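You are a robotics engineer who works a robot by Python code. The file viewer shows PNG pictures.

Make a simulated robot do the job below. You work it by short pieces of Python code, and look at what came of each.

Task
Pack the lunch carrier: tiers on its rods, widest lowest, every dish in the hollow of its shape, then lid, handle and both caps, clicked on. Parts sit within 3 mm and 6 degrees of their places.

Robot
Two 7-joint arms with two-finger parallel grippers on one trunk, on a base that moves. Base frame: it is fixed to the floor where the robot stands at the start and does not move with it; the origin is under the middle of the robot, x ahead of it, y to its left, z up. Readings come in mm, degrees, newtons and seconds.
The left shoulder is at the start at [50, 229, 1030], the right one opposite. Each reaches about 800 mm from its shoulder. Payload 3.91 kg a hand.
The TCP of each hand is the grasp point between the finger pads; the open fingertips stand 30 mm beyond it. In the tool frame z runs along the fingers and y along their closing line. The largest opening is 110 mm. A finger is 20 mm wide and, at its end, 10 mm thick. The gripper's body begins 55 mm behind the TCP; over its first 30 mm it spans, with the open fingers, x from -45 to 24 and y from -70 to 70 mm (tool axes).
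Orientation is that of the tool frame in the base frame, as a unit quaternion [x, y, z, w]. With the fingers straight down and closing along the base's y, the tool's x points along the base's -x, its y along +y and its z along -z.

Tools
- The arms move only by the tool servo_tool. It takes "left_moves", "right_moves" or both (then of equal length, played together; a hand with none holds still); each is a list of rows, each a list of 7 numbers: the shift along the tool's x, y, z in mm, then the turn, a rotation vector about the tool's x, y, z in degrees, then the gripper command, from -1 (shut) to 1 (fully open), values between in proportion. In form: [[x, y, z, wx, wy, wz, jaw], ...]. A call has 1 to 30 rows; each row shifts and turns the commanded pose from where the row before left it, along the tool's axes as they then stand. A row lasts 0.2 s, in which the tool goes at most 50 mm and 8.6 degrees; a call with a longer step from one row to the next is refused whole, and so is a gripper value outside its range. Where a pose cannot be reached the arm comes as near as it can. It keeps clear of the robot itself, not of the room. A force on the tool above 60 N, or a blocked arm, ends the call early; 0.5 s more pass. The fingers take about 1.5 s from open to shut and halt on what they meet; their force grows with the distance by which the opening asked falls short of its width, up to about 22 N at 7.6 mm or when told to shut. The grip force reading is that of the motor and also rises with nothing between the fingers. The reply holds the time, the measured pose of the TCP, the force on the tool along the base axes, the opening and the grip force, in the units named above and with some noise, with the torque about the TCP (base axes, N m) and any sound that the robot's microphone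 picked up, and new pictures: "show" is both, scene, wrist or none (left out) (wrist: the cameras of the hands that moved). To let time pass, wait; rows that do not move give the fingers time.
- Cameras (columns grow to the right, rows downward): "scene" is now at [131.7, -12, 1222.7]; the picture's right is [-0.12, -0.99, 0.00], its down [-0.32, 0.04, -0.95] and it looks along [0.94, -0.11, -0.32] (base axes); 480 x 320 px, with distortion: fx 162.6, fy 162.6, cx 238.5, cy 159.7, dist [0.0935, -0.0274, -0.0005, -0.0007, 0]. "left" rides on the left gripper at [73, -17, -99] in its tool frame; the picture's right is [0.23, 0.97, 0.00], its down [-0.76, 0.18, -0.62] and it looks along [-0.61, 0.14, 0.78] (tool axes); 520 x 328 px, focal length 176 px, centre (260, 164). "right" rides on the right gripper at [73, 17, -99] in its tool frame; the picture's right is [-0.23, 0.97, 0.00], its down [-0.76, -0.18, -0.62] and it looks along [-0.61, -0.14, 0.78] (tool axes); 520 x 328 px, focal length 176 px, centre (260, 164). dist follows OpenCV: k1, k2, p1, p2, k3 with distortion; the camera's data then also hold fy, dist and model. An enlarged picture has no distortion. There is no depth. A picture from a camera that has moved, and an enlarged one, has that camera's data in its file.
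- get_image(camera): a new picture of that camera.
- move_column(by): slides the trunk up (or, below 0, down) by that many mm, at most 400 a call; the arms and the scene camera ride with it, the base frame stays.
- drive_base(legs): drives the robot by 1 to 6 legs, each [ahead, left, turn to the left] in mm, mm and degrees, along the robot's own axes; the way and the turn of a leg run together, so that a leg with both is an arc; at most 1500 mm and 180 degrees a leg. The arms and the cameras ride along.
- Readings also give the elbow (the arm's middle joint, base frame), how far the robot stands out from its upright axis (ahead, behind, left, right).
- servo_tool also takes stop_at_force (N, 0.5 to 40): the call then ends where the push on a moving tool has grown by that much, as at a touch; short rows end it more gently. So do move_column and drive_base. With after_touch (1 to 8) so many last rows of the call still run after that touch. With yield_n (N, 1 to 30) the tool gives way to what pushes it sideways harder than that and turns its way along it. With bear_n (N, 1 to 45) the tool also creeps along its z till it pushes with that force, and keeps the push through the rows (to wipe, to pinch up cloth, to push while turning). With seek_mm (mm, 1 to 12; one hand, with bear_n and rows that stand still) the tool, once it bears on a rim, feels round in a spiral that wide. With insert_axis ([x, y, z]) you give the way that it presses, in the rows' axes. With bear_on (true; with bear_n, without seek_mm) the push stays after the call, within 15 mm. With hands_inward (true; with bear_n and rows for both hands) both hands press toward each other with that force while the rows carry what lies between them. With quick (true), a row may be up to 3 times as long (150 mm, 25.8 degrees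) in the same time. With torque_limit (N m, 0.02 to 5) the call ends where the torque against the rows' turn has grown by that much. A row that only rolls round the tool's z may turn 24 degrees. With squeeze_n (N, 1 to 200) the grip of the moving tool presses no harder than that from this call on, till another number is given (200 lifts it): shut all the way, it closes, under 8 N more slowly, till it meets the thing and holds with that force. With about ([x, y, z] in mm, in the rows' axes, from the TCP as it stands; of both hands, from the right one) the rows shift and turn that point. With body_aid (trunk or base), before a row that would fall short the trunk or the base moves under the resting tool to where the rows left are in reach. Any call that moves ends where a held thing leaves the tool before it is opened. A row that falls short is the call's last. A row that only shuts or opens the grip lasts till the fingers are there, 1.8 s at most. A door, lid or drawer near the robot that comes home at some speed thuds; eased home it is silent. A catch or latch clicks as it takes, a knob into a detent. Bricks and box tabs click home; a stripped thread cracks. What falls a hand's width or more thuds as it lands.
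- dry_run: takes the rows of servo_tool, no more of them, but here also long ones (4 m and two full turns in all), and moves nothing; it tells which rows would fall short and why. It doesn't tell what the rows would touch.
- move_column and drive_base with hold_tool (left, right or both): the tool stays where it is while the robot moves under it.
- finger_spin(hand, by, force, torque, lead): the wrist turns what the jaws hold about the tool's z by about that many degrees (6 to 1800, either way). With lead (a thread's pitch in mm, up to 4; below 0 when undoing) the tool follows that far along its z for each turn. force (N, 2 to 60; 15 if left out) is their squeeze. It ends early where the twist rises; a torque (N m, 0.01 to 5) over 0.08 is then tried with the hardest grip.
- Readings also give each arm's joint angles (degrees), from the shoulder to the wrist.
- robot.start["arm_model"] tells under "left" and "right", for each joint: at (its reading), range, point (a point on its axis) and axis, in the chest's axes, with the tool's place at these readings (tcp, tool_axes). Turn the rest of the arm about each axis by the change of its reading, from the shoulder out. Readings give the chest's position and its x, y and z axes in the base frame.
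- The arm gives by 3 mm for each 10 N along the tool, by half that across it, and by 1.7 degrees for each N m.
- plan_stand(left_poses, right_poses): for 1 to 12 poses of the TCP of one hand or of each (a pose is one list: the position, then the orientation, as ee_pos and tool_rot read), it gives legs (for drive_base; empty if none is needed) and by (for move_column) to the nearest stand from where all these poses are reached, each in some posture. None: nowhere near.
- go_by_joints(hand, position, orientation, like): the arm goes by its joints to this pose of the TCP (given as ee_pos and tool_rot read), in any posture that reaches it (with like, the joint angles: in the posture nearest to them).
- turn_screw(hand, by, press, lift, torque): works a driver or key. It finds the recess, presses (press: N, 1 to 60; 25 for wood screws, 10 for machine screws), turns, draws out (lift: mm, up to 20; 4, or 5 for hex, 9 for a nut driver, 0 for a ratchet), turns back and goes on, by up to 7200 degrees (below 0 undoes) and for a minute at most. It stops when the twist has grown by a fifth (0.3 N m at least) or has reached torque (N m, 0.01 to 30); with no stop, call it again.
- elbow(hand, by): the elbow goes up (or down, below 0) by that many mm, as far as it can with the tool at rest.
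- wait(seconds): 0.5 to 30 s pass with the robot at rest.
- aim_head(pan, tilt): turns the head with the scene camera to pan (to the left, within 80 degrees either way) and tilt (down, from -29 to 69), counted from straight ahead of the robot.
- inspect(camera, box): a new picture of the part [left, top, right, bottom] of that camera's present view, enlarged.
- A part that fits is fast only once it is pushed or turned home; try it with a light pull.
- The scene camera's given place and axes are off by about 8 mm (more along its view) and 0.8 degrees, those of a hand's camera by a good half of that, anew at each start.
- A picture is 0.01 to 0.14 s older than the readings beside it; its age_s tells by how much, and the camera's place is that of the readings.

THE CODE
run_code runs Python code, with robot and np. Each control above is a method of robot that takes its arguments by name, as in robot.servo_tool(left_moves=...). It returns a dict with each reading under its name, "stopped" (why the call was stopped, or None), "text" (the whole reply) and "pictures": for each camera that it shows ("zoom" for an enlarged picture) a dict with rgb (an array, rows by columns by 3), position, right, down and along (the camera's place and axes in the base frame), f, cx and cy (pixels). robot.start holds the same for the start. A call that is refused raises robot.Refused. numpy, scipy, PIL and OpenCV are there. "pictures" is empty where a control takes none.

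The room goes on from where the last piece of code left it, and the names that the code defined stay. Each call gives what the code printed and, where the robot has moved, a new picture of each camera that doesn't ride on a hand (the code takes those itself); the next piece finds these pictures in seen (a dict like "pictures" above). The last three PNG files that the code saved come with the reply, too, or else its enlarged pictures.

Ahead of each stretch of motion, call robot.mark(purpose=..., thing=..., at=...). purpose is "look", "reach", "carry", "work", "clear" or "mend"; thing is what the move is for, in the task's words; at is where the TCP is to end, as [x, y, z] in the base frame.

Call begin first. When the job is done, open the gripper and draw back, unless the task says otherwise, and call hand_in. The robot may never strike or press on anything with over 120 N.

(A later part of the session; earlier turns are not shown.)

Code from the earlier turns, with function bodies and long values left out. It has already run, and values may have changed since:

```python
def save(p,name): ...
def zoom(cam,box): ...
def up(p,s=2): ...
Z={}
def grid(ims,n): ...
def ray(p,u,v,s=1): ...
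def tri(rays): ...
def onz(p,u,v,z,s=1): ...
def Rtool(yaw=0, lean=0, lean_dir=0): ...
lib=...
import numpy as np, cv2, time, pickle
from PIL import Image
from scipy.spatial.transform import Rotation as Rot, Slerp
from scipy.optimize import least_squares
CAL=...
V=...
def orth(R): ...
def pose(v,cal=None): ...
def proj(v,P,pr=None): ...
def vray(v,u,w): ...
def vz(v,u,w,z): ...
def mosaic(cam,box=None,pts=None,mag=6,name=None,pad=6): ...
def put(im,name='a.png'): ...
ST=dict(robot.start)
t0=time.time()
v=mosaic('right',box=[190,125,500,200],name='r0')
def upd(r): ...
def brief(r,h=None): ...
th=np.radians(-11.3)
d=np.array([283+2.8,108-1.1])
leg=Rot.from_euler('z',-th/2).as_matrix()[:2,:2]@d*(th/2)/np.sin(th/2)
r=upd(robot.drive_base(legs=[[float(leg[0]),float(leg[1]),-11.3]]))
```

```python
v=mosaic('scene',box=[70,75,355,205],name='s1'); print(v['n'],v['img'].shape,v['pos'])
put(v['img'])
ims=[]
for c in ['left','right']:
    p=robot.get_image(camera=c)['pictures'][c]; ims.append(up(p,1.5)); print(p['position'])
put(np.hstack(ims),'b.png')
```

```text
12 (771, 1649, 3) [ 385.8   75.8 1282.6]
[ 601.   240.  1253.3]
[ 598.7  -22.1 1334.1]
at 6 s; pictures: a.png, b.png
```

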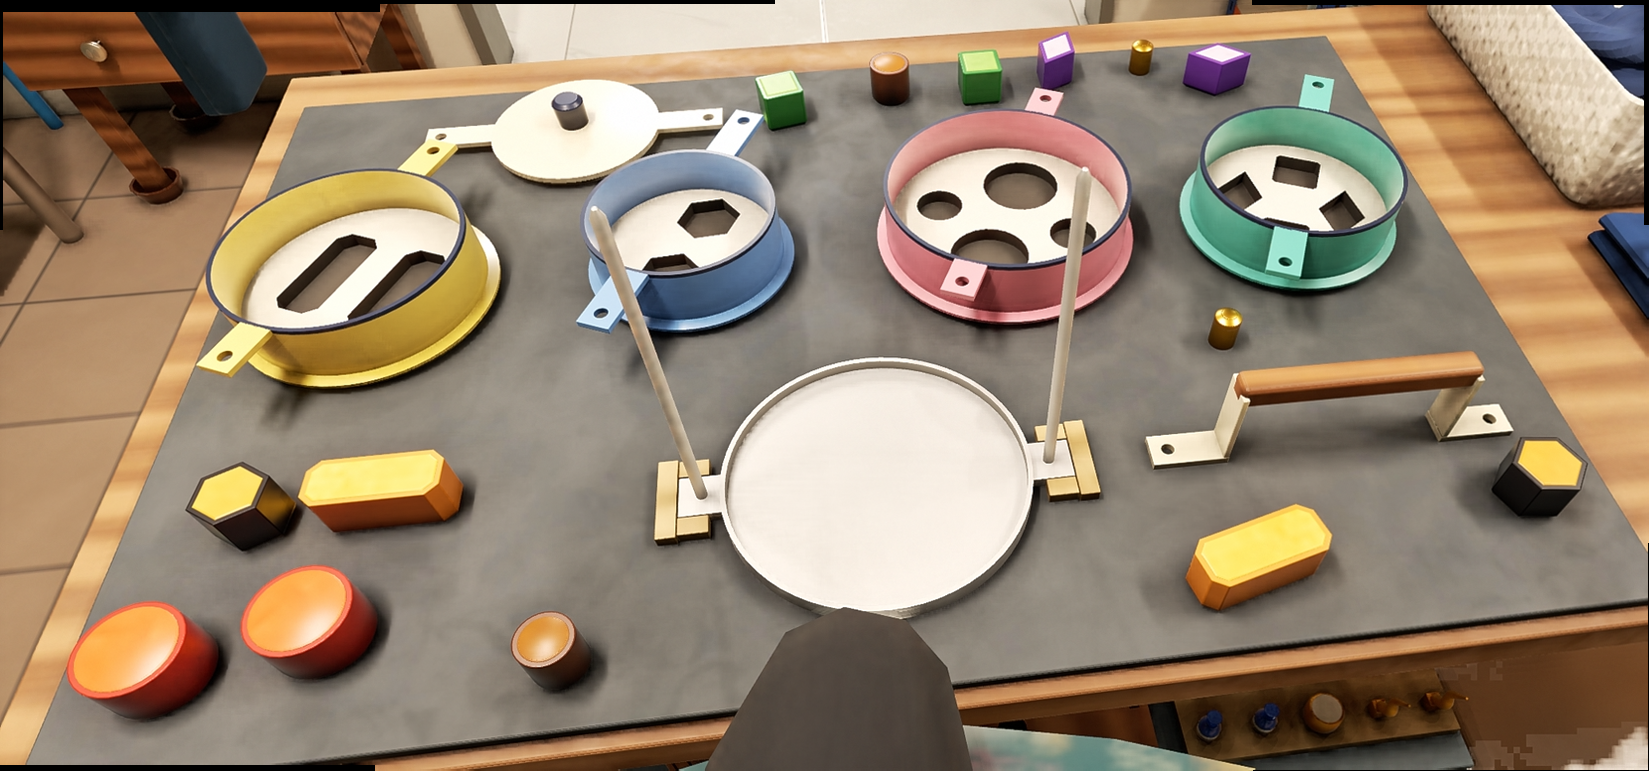

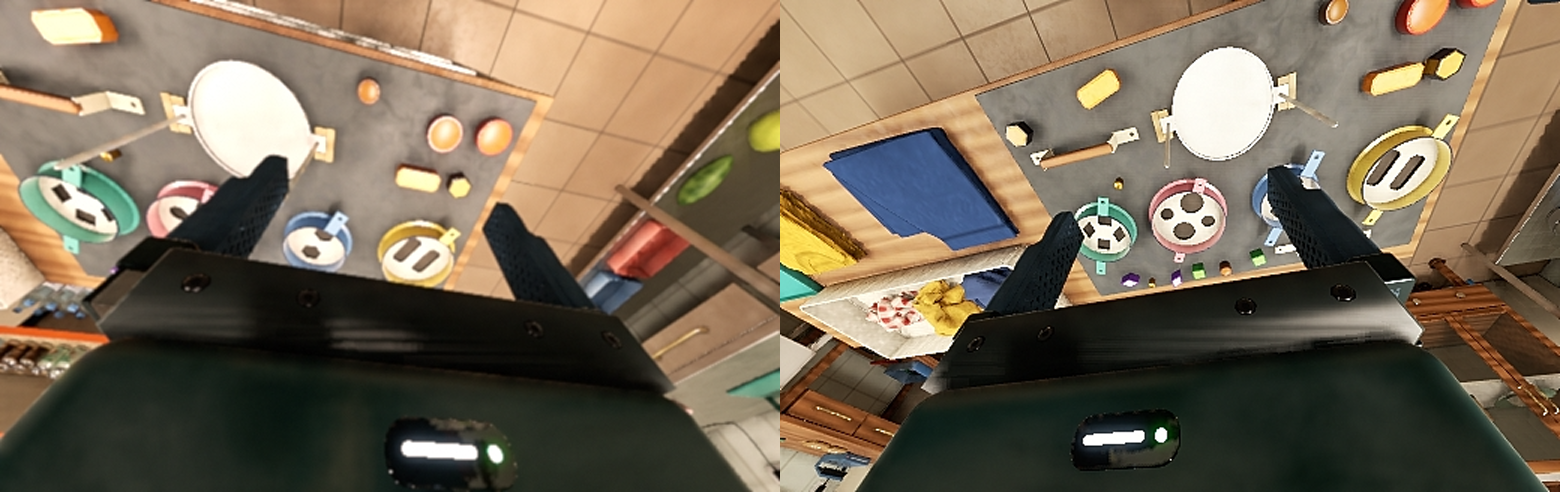

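```python
v=mosaic('left',box=[0,0,350,195],name='l1'); print(v['n'],v['img'].shape); put(v['img'],'a.png')
v=mosaic('right',box=[140,0,480,200],name='r1'); print(v['n'],v['img'].shape); put(v['img'],'b.png')
```

```text
20 (1171, 2101, 3)
20 (1201, 2041, 3)
at 6 s; pictures: none, as the robot has not moved
```

View /workdir/runs/start0/a.png

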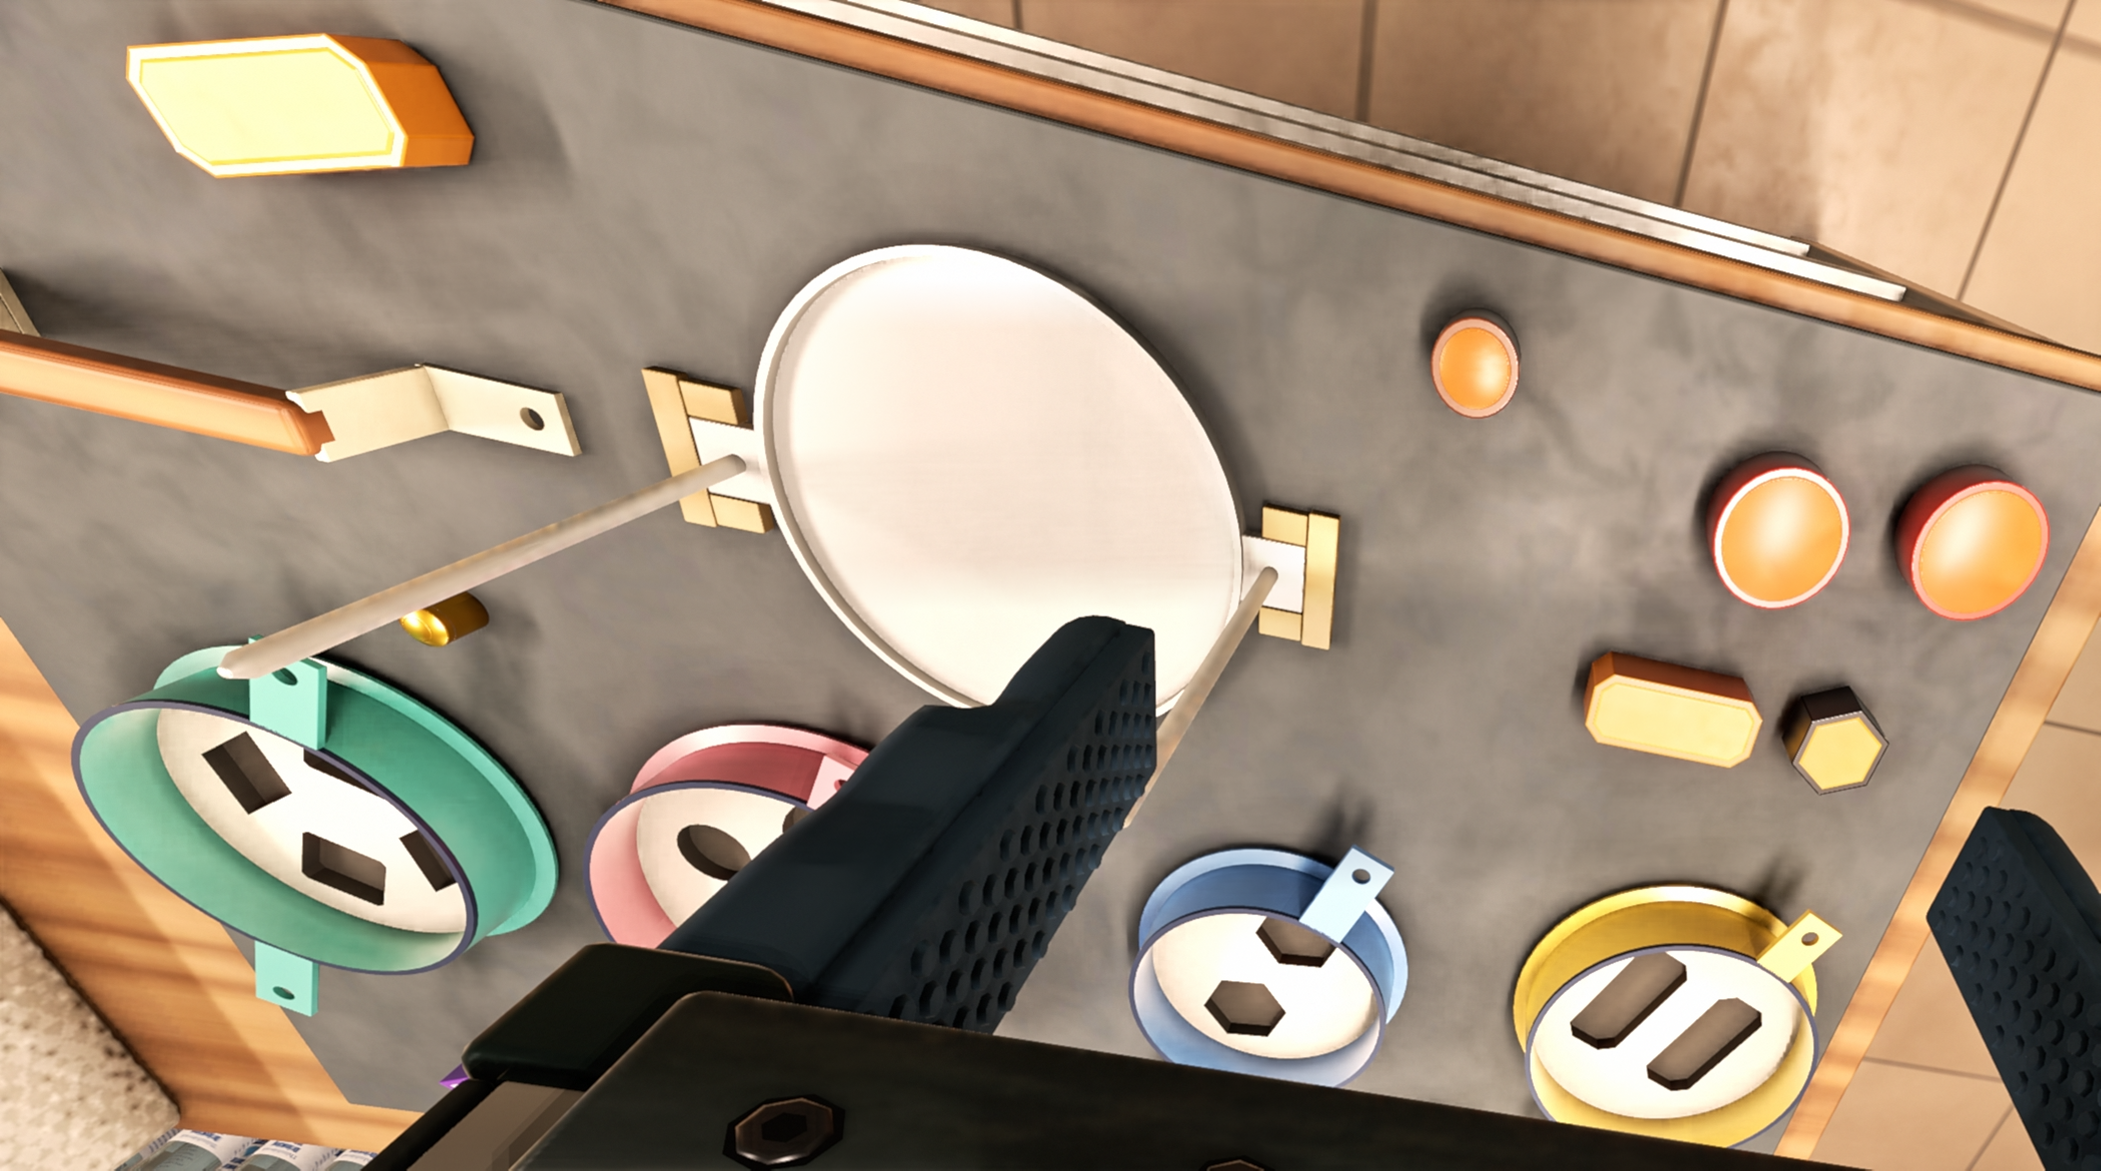

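View /workdir/runs/start0/b.png

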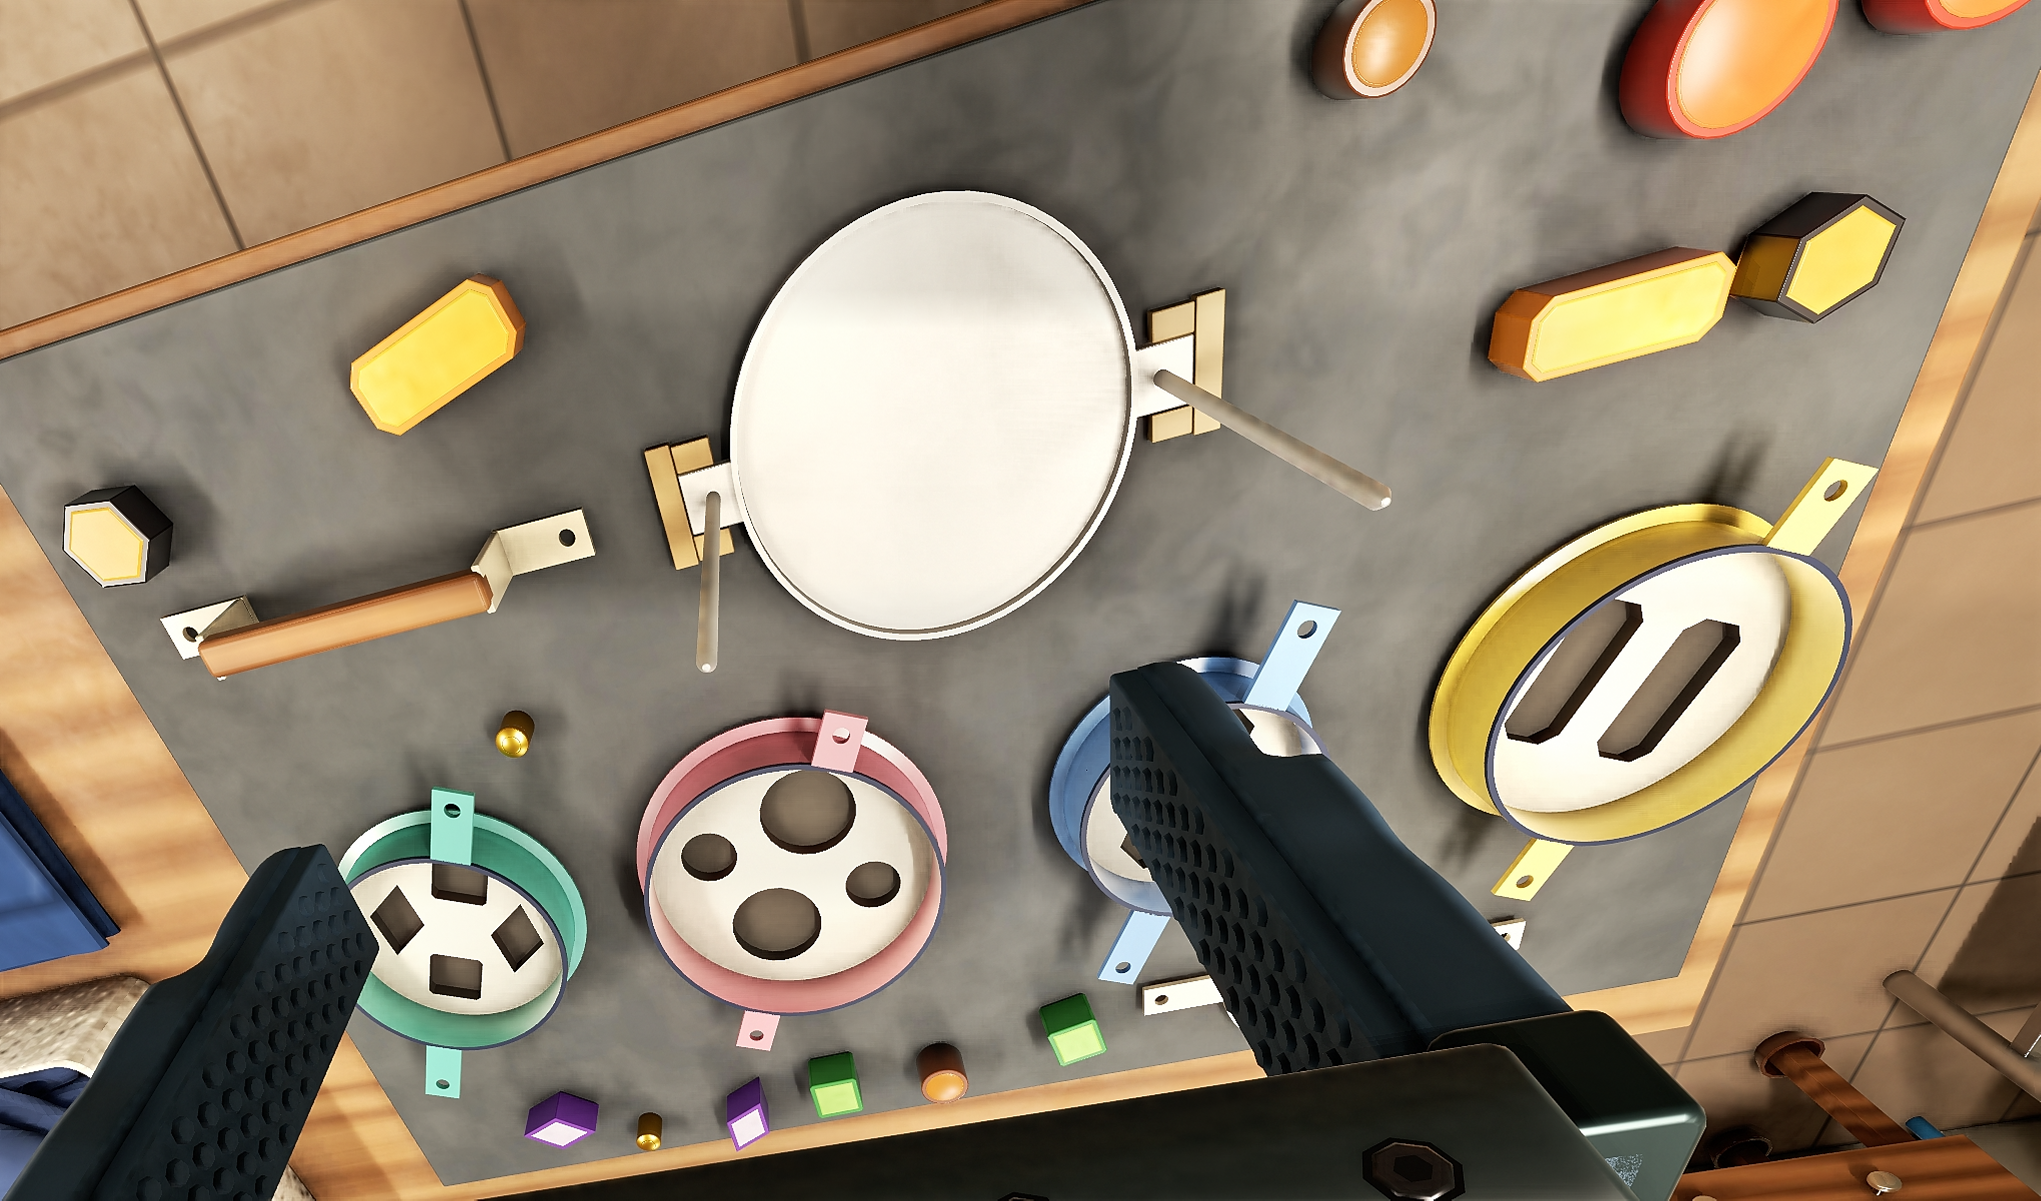

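```python
OBS={
's1':dict(yh1=(225,355),yh2=(433,151),bh1=(600,313),bh2=(743,121),ph1=(962,281),ph2=(1045,98),gh1=(1285,261),gh2=(1318,85),lh1=(440,136),lh2=(708,117),hh1=(1167,449),hh2=(1489,419),rL=(596,208),rR=(1085,169),mBL=(304,108),mBR=(1325,36)),
's0':dict(yh1=(283,205),yh2=(496,103),bh1=(597,210),bh2=(768,107),ph1=(920,221),ph2=(1048,115),gh1=(1229,237),gh2=(1317,128),lh1=(516,120),hh1=(1078,383),mBL=(410,100),mBR=(1360,129),mFL=(49,479),mFR=(1534,543)),
'r1':dict(yh1=(1835,489),yh2=(1524,881),bh1=(1307,628),bh2=(1122,967),ph1=(841,735),ph2=(756,1035),gh1=(452,810),gh2=(442,1083),lh2=(1161,999),hh1=(567,537),hh2=(191,633),rL=(1385,502),rR=(706,667),mBL=(1678,976),mBR=(444,1185)),
'l1':dict(yh1=(1810,939),bh1=(1361,876),gh1=(285,675),gh2=(283,993),hh1=(532,419),rR=(224,672),mBR=(350,1103)),
'r0':dict(hh1=(416,296),mFL=(1790,8))}
# early zooms as views
def asview(z,cam,name):
    v=dict(cam=cam,pos=np.array(z['position'],float),R=orth(np.c_[z['right'],z['down'],z['along']]),f=z['f'],cx=z['cx'],cy=z['cy'],img=np.asarray(z['rgb']).astype(np.uint8),name=name); V[name]=v; return v
for i in Z: asview(Z[i],'scene','z%d'%i)
c=lambda u,v:((u+.5)/1.5-.5,(v+.5)/1.5-.5)
OBS['z0']=dict(yh1=c(245,226),yh2=c(555,95)); OBS['z1']=dict(bh1=c(95,232),bh2=c(338,99),ph1=c(518,246),ph2=c(681,111),rL=c(94,22),rR=c(582,30))
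OBS['z2']=dict(gh1=c(387,268),gh2=c(479,126)); OBS['z5']=dict(hh1=c(112,198),hh2=c(583,223))
names=sorted({k for o in OBS.values() for k in o if sum(k in oo for oo in OBS.values())>1})
P0={k:tri([vray(V[n],*o[k]) for n,o in OBS.items() if k in o])[0] for k in names}
vs=list(OBS); grp={n:(n if n[0]!='z' else 'z0') for n in vs}; gs=sorted(set(grp.values()))
cams=['scene','left','right']
sig={'scene':np.r_[5,5,8,.5,.5,.5],'left':np.r_[3,3,4,.3,.3,.3],'right':np.r_[3,3,4,.3,.3,.3]}
def unpack(x):
    cal={c:x[6*i:6*i+6] for i,c in enumerate(cams)}; k=18
    adj={g:x[k+6*i:k+6*i+6] for i,g in enumerate(gs)}; k+=6*len(gs)
    return cal,adj,dict(zip(names,x[k:].reshape(-1,3)))
def pose2(v,c,a):
    p,R=pose(v,c); return p+a[:3],Rot.from_rotvec(np.radians(a[3:])).as_matrix()@R
def res(x):
    cal,adj,P=unpack(x); out=[]
    for n,o in OBS.items():
        pr=pose2(V[n],cal[V[n]['cam']],adj[grp[n]]); ks=[k for k in o if k in P]
        out.append((proj(V[n],np.array([P[k] for k in ks]),pr)-np.array([o[k] for k in ks])).ravel()/0.8)
    for c in cams: out.append(cal[c]/sig[c])
    for g in gs: out.append(adj[g]/np.r_[1,1,1,.1,.1,.1])
    zs=np.array([P[k][2] for k in['mBL','mBR','mFL']]); out.append((zs-zs.mean())/0.3)
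    zs=np.array([P[k][2] for k in names if k[1]=='h' and k[0] in 'ybpg']); out.append((zs-zs.mean())/0.3)
    for a,b in [('hh1','hh2'),('lh1','lh2'),('rL','rR')]: out.append([(P[a][2]-P[b][2])/0.2])
    return np.concatenate(out)
x0=np.r_[np.zeros(18+6*len(gs)),np.concatenate([P0[k] for k in names])]
s=least_squares(res,x0,loss='soft_l1'); cal,adj,P=unpack(s.x)
np.set_printoptions(precision=2)
print(np.sqrt(np.mean(s.fun**2)),cal,adj)
sd=np.sqrt(np.diag(np.linalg.inv(s.jac.T@s.jac))); _,_,sdP=unpack(sd)
for k in names: print(k,P[k],sdP[k])
for a,b in [('yh1','yh2'),('bh1','bh2'),('ph1','ph2'),('gh1','gh2'),('lh1','lh2'),('hh1','hh2'),('rL','rR')]:
    d=P[b]-P[a]; print(a,np.linalg.norm(d),np.degrees(np.arctan2(d[1],d[0])),(P[a]+P[b])/2)
```

```text
0.6417087397764527 {'scene': array([-3.26,  2.8 , 14.13, -0.16,  0.06, -0.57]), 'left': array([-3.57,  2.12,  2.79, -0.28,  0.17,  0.21]), 'right': array([ 0.72,  1.62, -3.47, -0.21, -0.36, -0.2 ])} {'l1': array([ 0.26, -0.25,  0.01,  0.03, -0.02, -0.  ]), 'r0': array([ 0.45,  0.16, -0.01, -0.01, -0.03,  0.  ]), 'r1': array([-0.41, -0.02,  0.24, -0.03,  0.03, -0.  ]), 's0': array([-0.22,  0.11, -0.1 , -0.02,  0.01, -0.01]), 's1': array([ 0.18, -0.14, -0.54, -0.03, -0.  ,  0.05]), 'z0': array([-0.25,  0.13,  0.36,  0.05,  0.  ,  0.  ])}
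bh1 [876.35 155.89 839.17] [3.19 2.99 2.71]
bh2 [1046.66   36.53  839.16] [3.97 3.02 2.74]
gh1 [ 794.16 -271.04  839.11] [2.95 2.74 2.7 ]
gh2 [ 963.91 -390.17  839.22] [3.7  3.17 2.75]
hh1 [ 705.43 -156.63  794.04] [2.72 2.59 2.67]
hh2 [ 667.04 -360.97  794.  ] [2.76 2.81 2.67]
lh1 [1156.05  263.29  799.87] [5.51 3.78 3.28]
lh2 [1119.4    59.2   799.87] [4.71 3.17 3.29]
mBL [1247.43  374.89  788.22] [5.64 4.29 3.16]
mBR [1097.05 -489.83  788.24] [4.63 3.85 3.15]
mFL [677.9  472.61 788.24] [3.53 4.47 3.16]
ph1 [838.04 -65.55 839.21] [3.02 2.69 2.71]
ph2 [1008.49 -184.46  839.21] [3.8  2.92 2.74]
rL [ 754.03  121.63 1003.68] [2.61 2.77 2.36]
rR [ 718.34  -82.92 1003.71] [2.46 2.54 2.35]
yh1 [905.43 371.45 839.27] [3.53 3.64 2.71]
yh2 [1075.6   252.94  839.11] [4.24 3.48 2.75]
yh1 207.3736487053258 -34.853975923329905 [990.52 312.19 839.19]
bh1 207.97341546105915 -35.023708310098115 [961.5   96.21 839.17]
ph1 207.8313522543564 -34.90144227551716 [ 923.26 -125.01  839.21]
gh1 207.38113938565425 -35.06071355771168 [ 879.03 -330.61  839.16]
lh1 207.347402125496 -100.17929767664543 [1137.72  161.24  799.87]
hh1 207.91540487770163 -100.64078214275912 [ 686.24 -258.8   794.02]
rL 207.63941391495047 -99.89788899333263 [ 736.18   19.35 1003.7 ]
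at 6 s; pictures: none, as the robot has not moved
```

```python
for c_ in cams: CAL[c_]=cal[c_].copy()
for n in vs: V[n]['adj']=adj[grp[n]].copy()
PT=P
lib2=r'''
def rz(a):
    a=np.radians(a); return np.array([[np.cos(a),-np.sin(a),0],[np.sin(a),np.cos(a),0],[0,0,1]])
def ortho(v,c,z,half=(120,100),yaw=0,s=3,grid=10):
    # picture right = direction yaw, picture up = yaw+90
    xs=np.arange(-half[0],half[0],1/s); ys=np.arange(half[1],-half[1],-1/s)
    X,Y=np.meshgrid(xs,ys); Pp=np.c_[X.ravel(),Y.ravel(),0*X.ravel()]@rz(yaw).T+[c[0],c[1],z]
    uv=proj(v,Pp).astype(np.float32)
    im=cv2.remap(v['img'],uv[:,0].reshape(X.shape),uv[:,1].reshape(X.shape),cv2.INTER_CUBIC)
    if grid:
        o=im.copy()
        for g in np.arange(-400,401,grid):
            col=(255,0,0) if g==0 else ((0,255,255) if g%50==0 else (0,120,255))
            u=int(round((g+half[0])*s)); w=int(round((half[1]-g)*s))
            cv2.line(o,(u,0),(u,im.shape[0]),col,1); cv2.line(o,(0,w),(im.shape[1],w),col,1)
        im=cv2.addWeighted(im,.7,o,.3,0)
    return im
def circ(r,z=0,c=(0,0),n=60,a0=0,a1=360):
    a=np.radians(np.linspace(a0,a1,n,endpoint=False)+ (a1-a0)/n/2)
    return np.c_[c[0]+r*np.cos(a),c[1]+r*np.sin(a),0*a+z],np.c_[-np.sin(a),np.cos(a),0*a]
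def poly(vs,z=0,n=6,closed=True,m=.15):
    vs=np.array(vs,float)
    if vs.shape[1]==2: vs=np.c_[vs,np.zeros(len(vs))+z]
    P=[];T=[]
    for i in range(len(vs) if closed else len(vs)-1):
        a,b=vs[i],vs[(i+1)%len(vs)]; k=n[i%len(n)] if hasattr(n,'__len__') else n
        t=np.linspace(m,1-m,k)[:,None] if k>1 else np.full((k,1),.5)
        P.append(a+t*(b-a)); T.append(np.tile((b-a)/np.linalg.norm(b-a),(k,1)))
    return np.vstack(P),np.vstack(T)
def cat(*cs): return np.vstack([c[0] for c in cs]),np.vstack([c[1] for c in cs])
def place(cv_,x,y,yaw,z=0):
    R=rz(yaw); return cv_[0]@R.T+[x,y,z],cv_[1]@R.T
def fimg(v):
    if 'fi' not in v: v['fi']=cv2.GaussianBlur(v['img'].astype(np.float32),(0,0),0.8)
    return v['fi']
def edges(v,P,T,w=5,pol=0,thr=8,pr=None):
    # pol=+1: brighter on the outside (right of tangent seen from above), -1 darker outside, 0 any colour edge
    uv=proj(v,P,pr); t=proj(v,P+T*.2,pr)-uv; t/=np.linalg.norm(t,axis=1,keepdims=True)+1e-9
    n=np.c_[-t[:,1],t[:,0]]
    out=np.cross(T,[0,0,1.]); sg=np.sign(((proj(v,P+out*.2,pr)-uv)*n).sum(1)); sg[sg==0]=1; n=n*sg[:,None]
    s=np.arange(-w-1,w+1.01,.5); im=fimg(v); prof=0
    for k in(-1.5,0,1.5):
        q=(uv[:,None,:]+s[None,:,None]*n[:,None,:]+k*t[:,None,:]).astype(np.float32)
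        prof=prof+cv2.remap(im,q[...,0],q[...,1],cv2.INTER_LINEAR,borderMode=cv2.BORDER_REPLICATE)/3
    g=(prof[:,2:]-prof[:,:-2]); s=s[1:-1]
    if np.ndim(pol)>0: m=np.maximum(g@(np.array(pol,float)/np.linalg.norm(pol)),0)
    elif pol: m=np.maximum(pol*g.sum(2)/np.sqrt(3),0)
    else: m=np.linalg.norm(g,axis=2)
    sc=m*np.exp(-.5*(s/(w*1.0))**2); i=np.argmax(sc,1); ok=(i>0)&(i<len(s)-1); i=np.clip(i,1,len(s)-2); j=np.arange(len(i))
    a,b,c=m[j,i-1],m[j,i],m[j,i+1]; den=a-2*b+c; off=np.clip(np.where(np.abs(den)>1e-6,.5*(a-c)/np.where(np.abs(den)>1e-6,den,1),0),-1,1)
    d=s[i]+.5*off; H,W=im.shape[:2]
    ok&=(b>thr)&(uv[:,0]>w)&(uv[:,0]<W-w)&(uv[:,1]>w)&(uv[:,1]<H-w)
    p,R=pose(v) if pr is None else pr
    ok&=((P-p)@R[:,2]>5)
    if 'mask' in v: ok&=~v['mask'][np.clip(uv[:,1].astype(int),0,H-1),np.clip(uv[:,0].astype(int),0,W-1)]
    return uv+d[:,None]*n,n,ok
def fit(model,x0,views,ws=(8,4,2.5),prior=None,pol=0,thr=8,free=None,verbose=True):
    # model(x,v)->(P,T) or list of (P,T,pol)
    x=np.array(x0,float); free=np.arange(len(x)) if free is None else np.array(free)
    def parts(x,v):
        m=model(x,v); return m if isinstance(m,list) else [(m[0],m[1],pol)]
    for w in ws:
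        E=[[edges(v,P,T,w,pl,thr) for P,T,pl in parts(x,v)] for v in views]
        def f(y):
            xx=x.copy(); xx[free]=y
            o=[((proj(v,P)-q)*n).sum(1)[ok] for v,e in zip(views,E) for (P,T,_),(q,n,ok) in zip(parts(xx,v),e)]
            if prior is not None: o.append(((xx-np.array(x0))/np.array(prior))[free])
            return np.concatenate(o)
        s=least_squares(f,x[free],loss='cauchy',f_scale=max(.6,w/5)); x[free]=s.x
    if verbose: print('fit',np.round(x,2).tolist(),'n',[sum(int(k[2].sum()) for k in e) for e in E],'/',sum(len(k[2]) for k in E[0]),'med %.2f'%np.median(np.abs(s.fun)))
    return x
def draw(v,curves,pad=25,size=420,col=(255,0,255)):
    if isinstance(curves,tuple): curves=[curves]
    uv=np.vstack([proj(v,c[0]) for c in curves]); lo=uv.min(0)-pad; hi=uv.max(0)+pad
    s=size/max(hi-lo); c0=(lo+hi)/2; M=np.array([[s,0,size/2-s*c0[0]],[0,s,size/2-s*c0[1]]])
    im=cv2.warpAffine(v['img'],M,(size,size),flags=cv2.INTER_CUBIC)
    for q in uv*s+M[:,2]: cv2.circle(im,(int(q[0]*16),int(q[1]*16)),18,col,-1,cv2.LINE_AA,4)
    return im
'''
open('lib2.py','w').write(lib2); exec(lib2)
TC={k:(PT[k[0]+'h1']+PT[k[0]+'h2'])/2 for k in['yellow','pink','green','blue']}
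ims=[ortho(V['s1'],TC[k],839.2,(125,100),-35,3) for k in TC]
put(grid(ims,2))
```

```text
at 6 s; pictures: a.png
```

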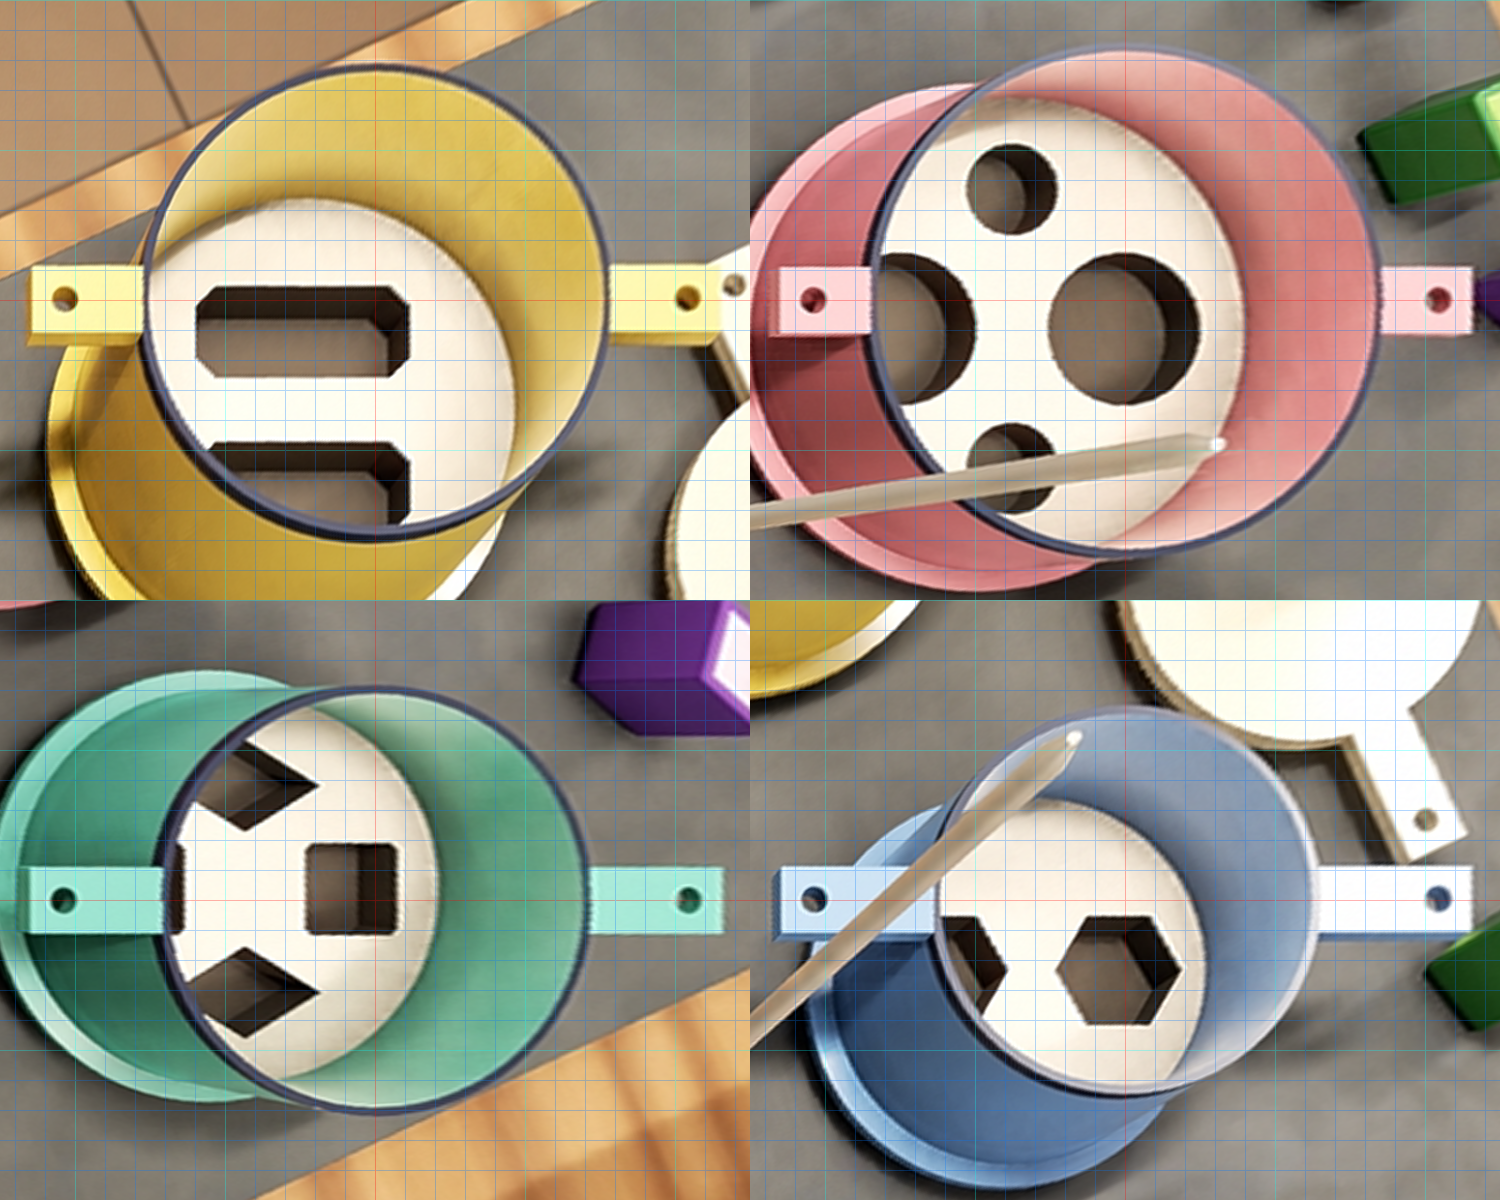

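```python
def octv(L,W,ch): 
    a,b=L/2,W/2; return [(a,-b+ch),(a,b-ch),(a-ch,b),(-a+ch,b),(-a,b-ch),(-a,-b+ch),(-a+ch,-b),(a-ch,-b)]
def hexv(af): r=af/np.sqrt(3); return [(r*np.cos(np.radians(60*i)),r*np.sin(np.radians(60*i))) for i in range(6)]
def rhov(L,W): return [(L/2,0),(0,W/2),(-L/2,0),(0,-W/2)]
def sqv(a,b=None): b=a if b is None else b; return [(a/2,-b/2),(a/2,b/2),(-a/2,b/2),(-a/2,-b/2)]
def sh(c,dx,dy): return c[0]+[dx,dy,0],c[1]
HOL={'pink':lambda p:cat(circ(p[2],0,(p[0],0),30),circ(p[2],0,(-p[0],0),30),circ(p[3],0,(0,p[1]),20),circ(p[3],0,(0,-p[1]),20)),
'yellow':lambda p:cat(*[sh(poly(octv(p[1],p[2],p[3]),n=[4,2,12,2]),0,s*p[0]) for s in(1,-1)]),
'green':lambda p:cat(*[sh(poly(sqv(p[2]),m=.2),s*p[0],0) for s in(1,-1)],*[sh(poly(rhov(p[3],p[4])),0,s*p[1]) for s in(1,-1)]),
'blue':lambda p:cat(*[sh(poly(hexv(p[1]),n=5),s*p[0],0) for s in(1,-1)])}
H0={'pink':[40,49.5,26.7,16],'yellow':[27.7,76,32,7],'green':[38,36.5,32.5,52,32],'blue':[31,38]}
print(tri([vray(V['s1'],1020,185),vray(V['r1'],777,923)]),tri([vray(V['s1'],708,217),vray(V['l1'],1245,1008)]))
TF={};ims=[]
for k,vv in [('pink',['s1','r1']),('yellow',['s1','r1','l1']),('green',['s1','r1','l1']),('blue',['s1','l1'])]:
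    m=lambda x,v:place(HOL[k](x[4:]),x[0],x[1],x[2],x[3])
    x=fit(m,np.r_[TC[k][:2],-35,808,H0[k]],[V[n] for n in vv],ws=(10,6,4,2.5),pol=1,thr=25); TF[k]=x
    ims+=[draw(V[n],m(x,0),size=380) for n in vv[:2]]
put(grid(ims,4))
```

```text
(array([ 953.22, -146.75,  809.93]), array([0.08, 0.08])) (array([985.12,  78.94, 808.99]), array([0.63, 0.63]))
fit [923.18, -125.08, -34.91, 807.55, 39.97, 49.91, 27.28, 16.34] n [83, 97] / 100 med 0.07
fit [989.75, 311.72, -34.84, 808.42, 27.82, 76.47, 32.79, 7.25] n [67, 76, 77] / 80 med 0.27
fit [879.01, -330.69, -34.98, 807.43, 38.1, 37.03, 32.94, 53.41, 33.12] n [72, 88, 68] / 96 med 0.17
fit [960.21, 96.62, -35.02, 808.43, 30.86, 38.42] n [44, 47] / 60 med 0.23
at 6 s; pictures: a.png
```

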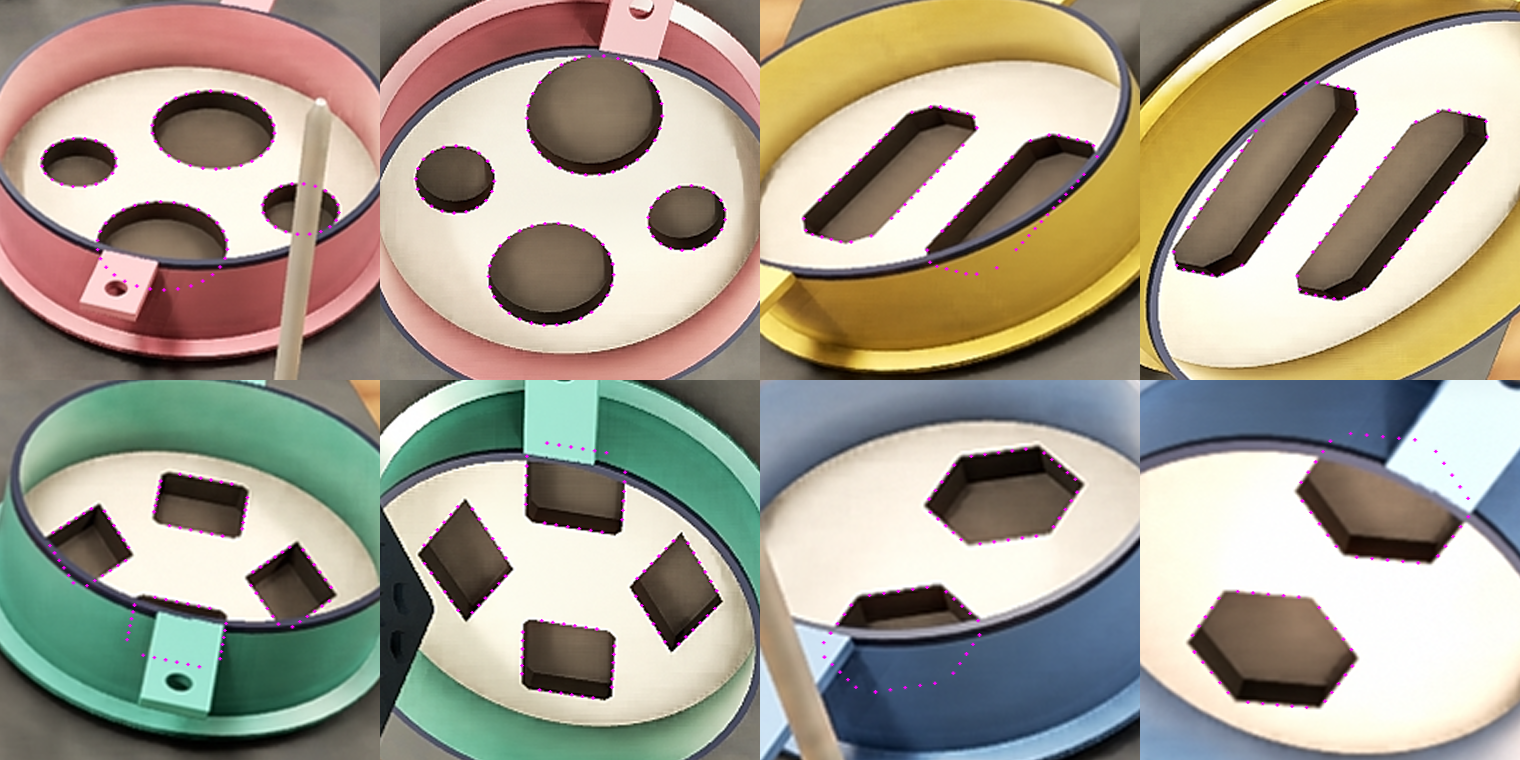

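```python
SHP={'red':lambda p:circ(p[0],n=40),'brown':lambda p:circ(p[0],n=30),'obl':lambda p:poly(octv(*p),n=[4,2,12,2]),'hex':lambda p:poly(hexv(p[0]),n=5),'cube':lambda p:poly(sqv(p[0]),m=.2),'rho':lambda p:poly(rhov(*p),m=.2)}
D0={'red1':('red',dict(s1=(302,612),l1=(1780,536)),0,[25]),'red2':('red',dict(s1=(128,651),l1=(1979,550)),0,[25]),
'brown1':('brown',dict(s1=(544,640),l1=(1475,368)),0,[14]),'brown2':('brown',dict(s1=(890,64),r1=(944,1085)),0,[14]),
'oblL':('obl',dict(s1=(373,477),l1=(1673,720),r1=(1630,316)),80,[72,29,6]),'oblR':('obl',dict(s1=(1263,542),r1=(432,356),l1=(267,105)),-81,[72,29,6]),
'hexL':('hex',dict(s1=(226,492),l1=(1838,752),r1=(1843,258)),0,[34]),'hexR':('hex',dict(s1=(1550,462),r1=(105,542)),0,[34]),
'cube1':('cube',dict(s1=(777,86),r1=(1078,1041)),0,[29]),'cube2':('cube',dict(s1=(980,62),r1=(838,1098)),0,[29]),
'rho1':('rho',dict(s1=(1056,46),r1=(747,1126)),0,[46,28]),'rho2':('rho',dict(s1=(1218,55),r1=(561,1132)),0,[46,28])}
DC={}
ims=[]
for k,(s_,o,yw,p) in D0.items():
    c_,e=tri([vray(V[n],*o[n]) for n in o]); DC[k]=c_; print(k,c_,e)
    vv=[n for n in ['l1','r1','s1'] if n in o][0]
    ims.append(ortho(V[vv],c_,822,(45,45),-90,4))
put(grid(ims,4))
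```

```text
red1 [725.58 329.88 816.51] [0.44 0.44]
red2 [727.28 410.37 817.94] [0.28 0.28]
brown1 [671.28 210.53 817.57] [0.13 0.13]
brown2 [1117.3   -91.86  820.13] [0.46 0.46]
oblL [802.71 295.23 821.07] [0.62 0.36 0.69]
oblR [ 612.54 -166.06  821.29] [0.49 0.49 0.46]
hexL [814.37 370.63 822.83] [0.5  0.48 0.42]
hexR [ 613.13 -351.05  820.65] [0.01 0.01]
cube1 [1116.45    0.75  818.01] [0.25 0.25]
cube2 [1100.94 -162.88  818.91] [0.9 0.9]
rho1 [1097.88 -228.77  822.94] [0.23 0.23]
rho2 [1055.11 -355.58  817.56] [0.3 0.3]
at 6 s; pictures: a.png
```

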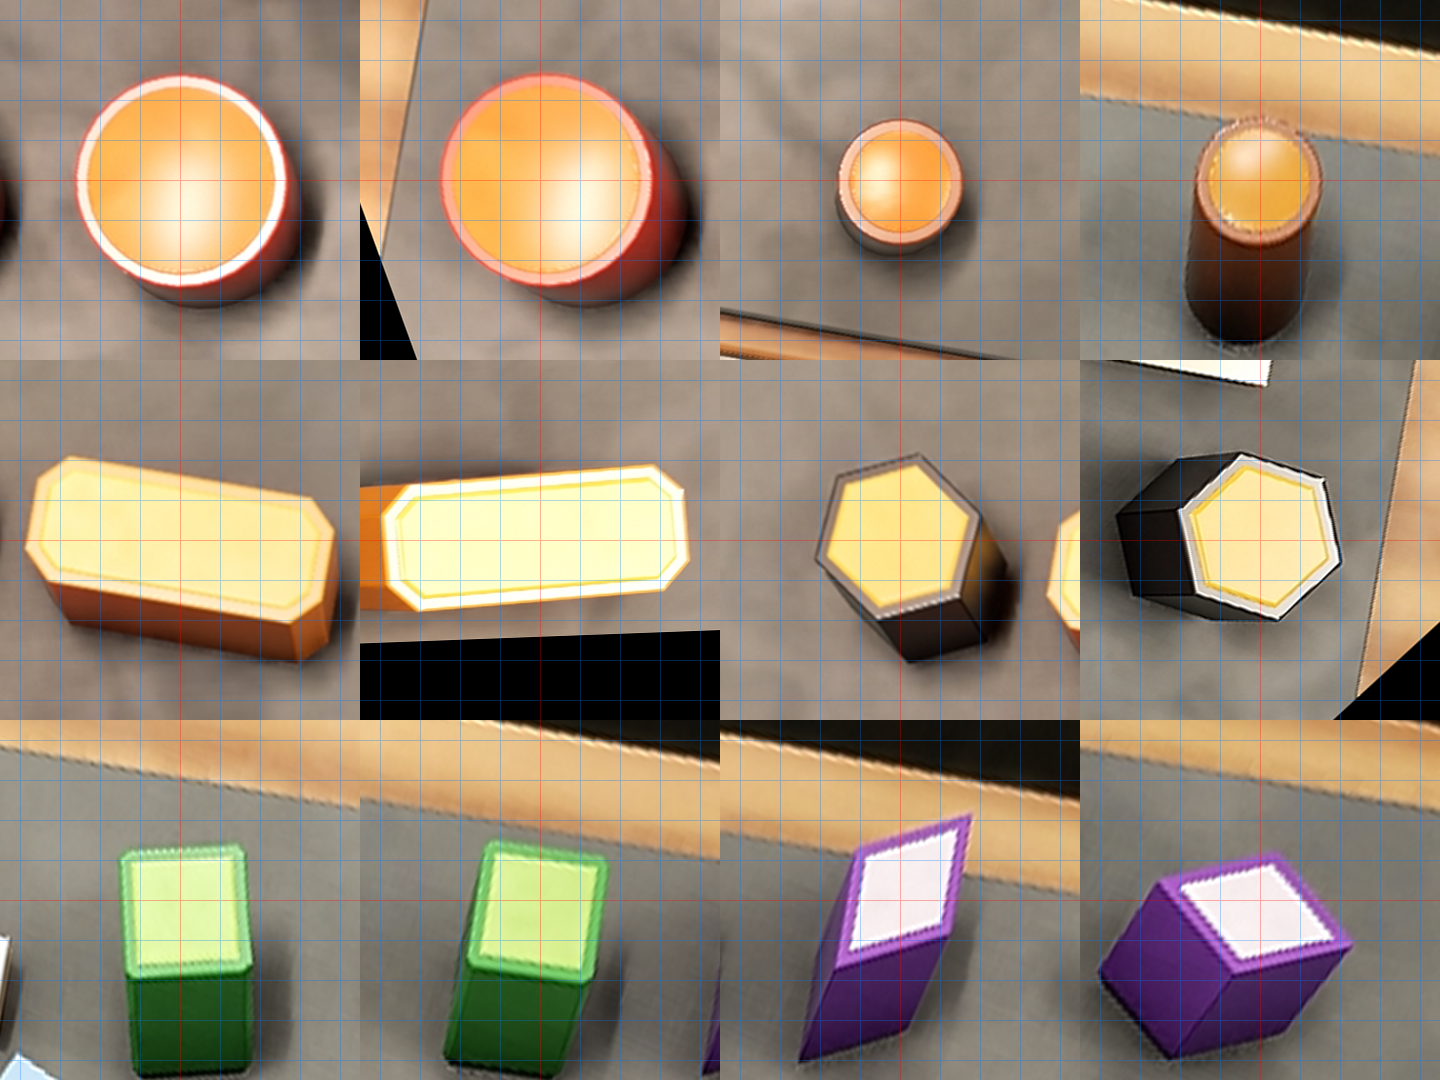

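```python
Y0=dict(red1=0,red2=0,brown1=0,brown2=0,oblL=80,oblR=-85,hexL=-14,hexR=13,cube1=3,cube2=-9,rho1=-42,rho2=70.7)
SZ=dict(red=[26.4],brown=[15.4],obl=[75,31,7],hex=[36.8],cube=[31],rho=[50,31])
DP={};ims=[]
for k,(s_,o,_,_) in D0.items():
    m=lambda x,v:place(SHP[s_](x[4:]),x[0],x[1],x[2],x[3])
    c_=np.mean([vz(V[n],*o[n],820) for n in o],0)
    print(k,end=' ')
    x=fit(m,np.r_[c_[:2],Y0[k],820,SZ[s_]],[V[n] for n in o],ws=(4,3,2),prior=np.r_[5,5,10,1,[.5]*len(SZ[s_])],thr=12); DP[k]=x
    ims.append(draw(V['s1'],m(x,0),size=250))
put(grid(ims,6))
C=np.array([736.2,19.35,0]); AX=-9.9
print('knob',tri([vray(V['s1'],567,100),vray(V['s0'],625,91)]))
print('cap near',tri([vray(V['s1'],1227,317),vray(V['r1'],512,740),vray(V['l1'],425,625)]))
print('cap far',tri([vray(V['s1'],1142,44),vray(V['r1'],648,1139),vray(V['s0'],1167,105)]))
print('bracket',tri([vray(V['s1'],1082,421),vray(V['r1'],676,570),vray(V['l1'],686,521)]))
ims=[ortho(V['r1'],C,796,(135,100),AX-90,3),ortho(V['l1'],C,803,(135,100),AX-90,3),ortho(V['s1'],(1137.7,161.2),800,(135,100),-100.2,3),ortho(V['r1'],(686.2,-258.8),794,(135,100),-100.6,3)]
put(grid(ims,2),'b.png')
```

```text
red1 fit [721.9, 327.43, -0.02, 825.19, 26.37] n [40, 28] / 40 med 0.26
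red2 fit [727.71, 409.28, -0.39, 820.65, 26.23] n [40, 40] / 40 med 0.34
brown1 fit [671.32, 210.54, -0.0, 818.83, 15.36] n [30, 30] / 30 med 0.16
brown2 fit [1118.73, -91.53, -0.0, 820.0, 15.2] n [25, 30] / 30 med 0.17
oblL fit [804.24, 295.81, 80.11, 819.31, 75.71, 31.99, 7.0] n [40, 40, 40] / 40 med 0.21
oblR fit [613.38, -167.92, -85.03, 818.57, 75.56, 32.06, 7.09] n [40, 40, 40] / 40 med 0.24
hexL fit [816.53, 372.09, -14.66, 820.05, 37.53] n [30, 30, 30] / 30 med 0.34
hexR fit [614.24, -355.44, 11.96, 814.61, 36.98] n [27, 30] / 30 med 0.29
cube1 fit [1115.92, -0.35, 3.66, 819.79, 31.08] n [24, 24] / 24 med 0.22
cube2 fit [1098.85, -161.25, -8.99, 820.02, 28.83] n [24, 24] / 24 med 0.10
rho1 fit [1100.35, -228.68, -41.15, 819.89, 46.94, 28.55] n [24, 24] / 24 med 0.11
rho2 fit [1052.26, -355.42, 71.91, 819.91, 49.8, 28.08] n [24, 24] / 24 med 0.18
knob (array([1133.74,  159.99,  825.27]), array([0.19, 0.19]))
cap near (array([ 782.29, -231.11,  811.44]), array([0.4 , 0.52, 0.25]))
cap far (array([1089.72, -303.52,  815.43]), array([1.13, 0.88, 0.83]))
bracket (array([ 741.32, -114.41,  794.81]), array([0.4 , 0.27, 0.32]))
at 6 s; pictures: a.png, b.png
```

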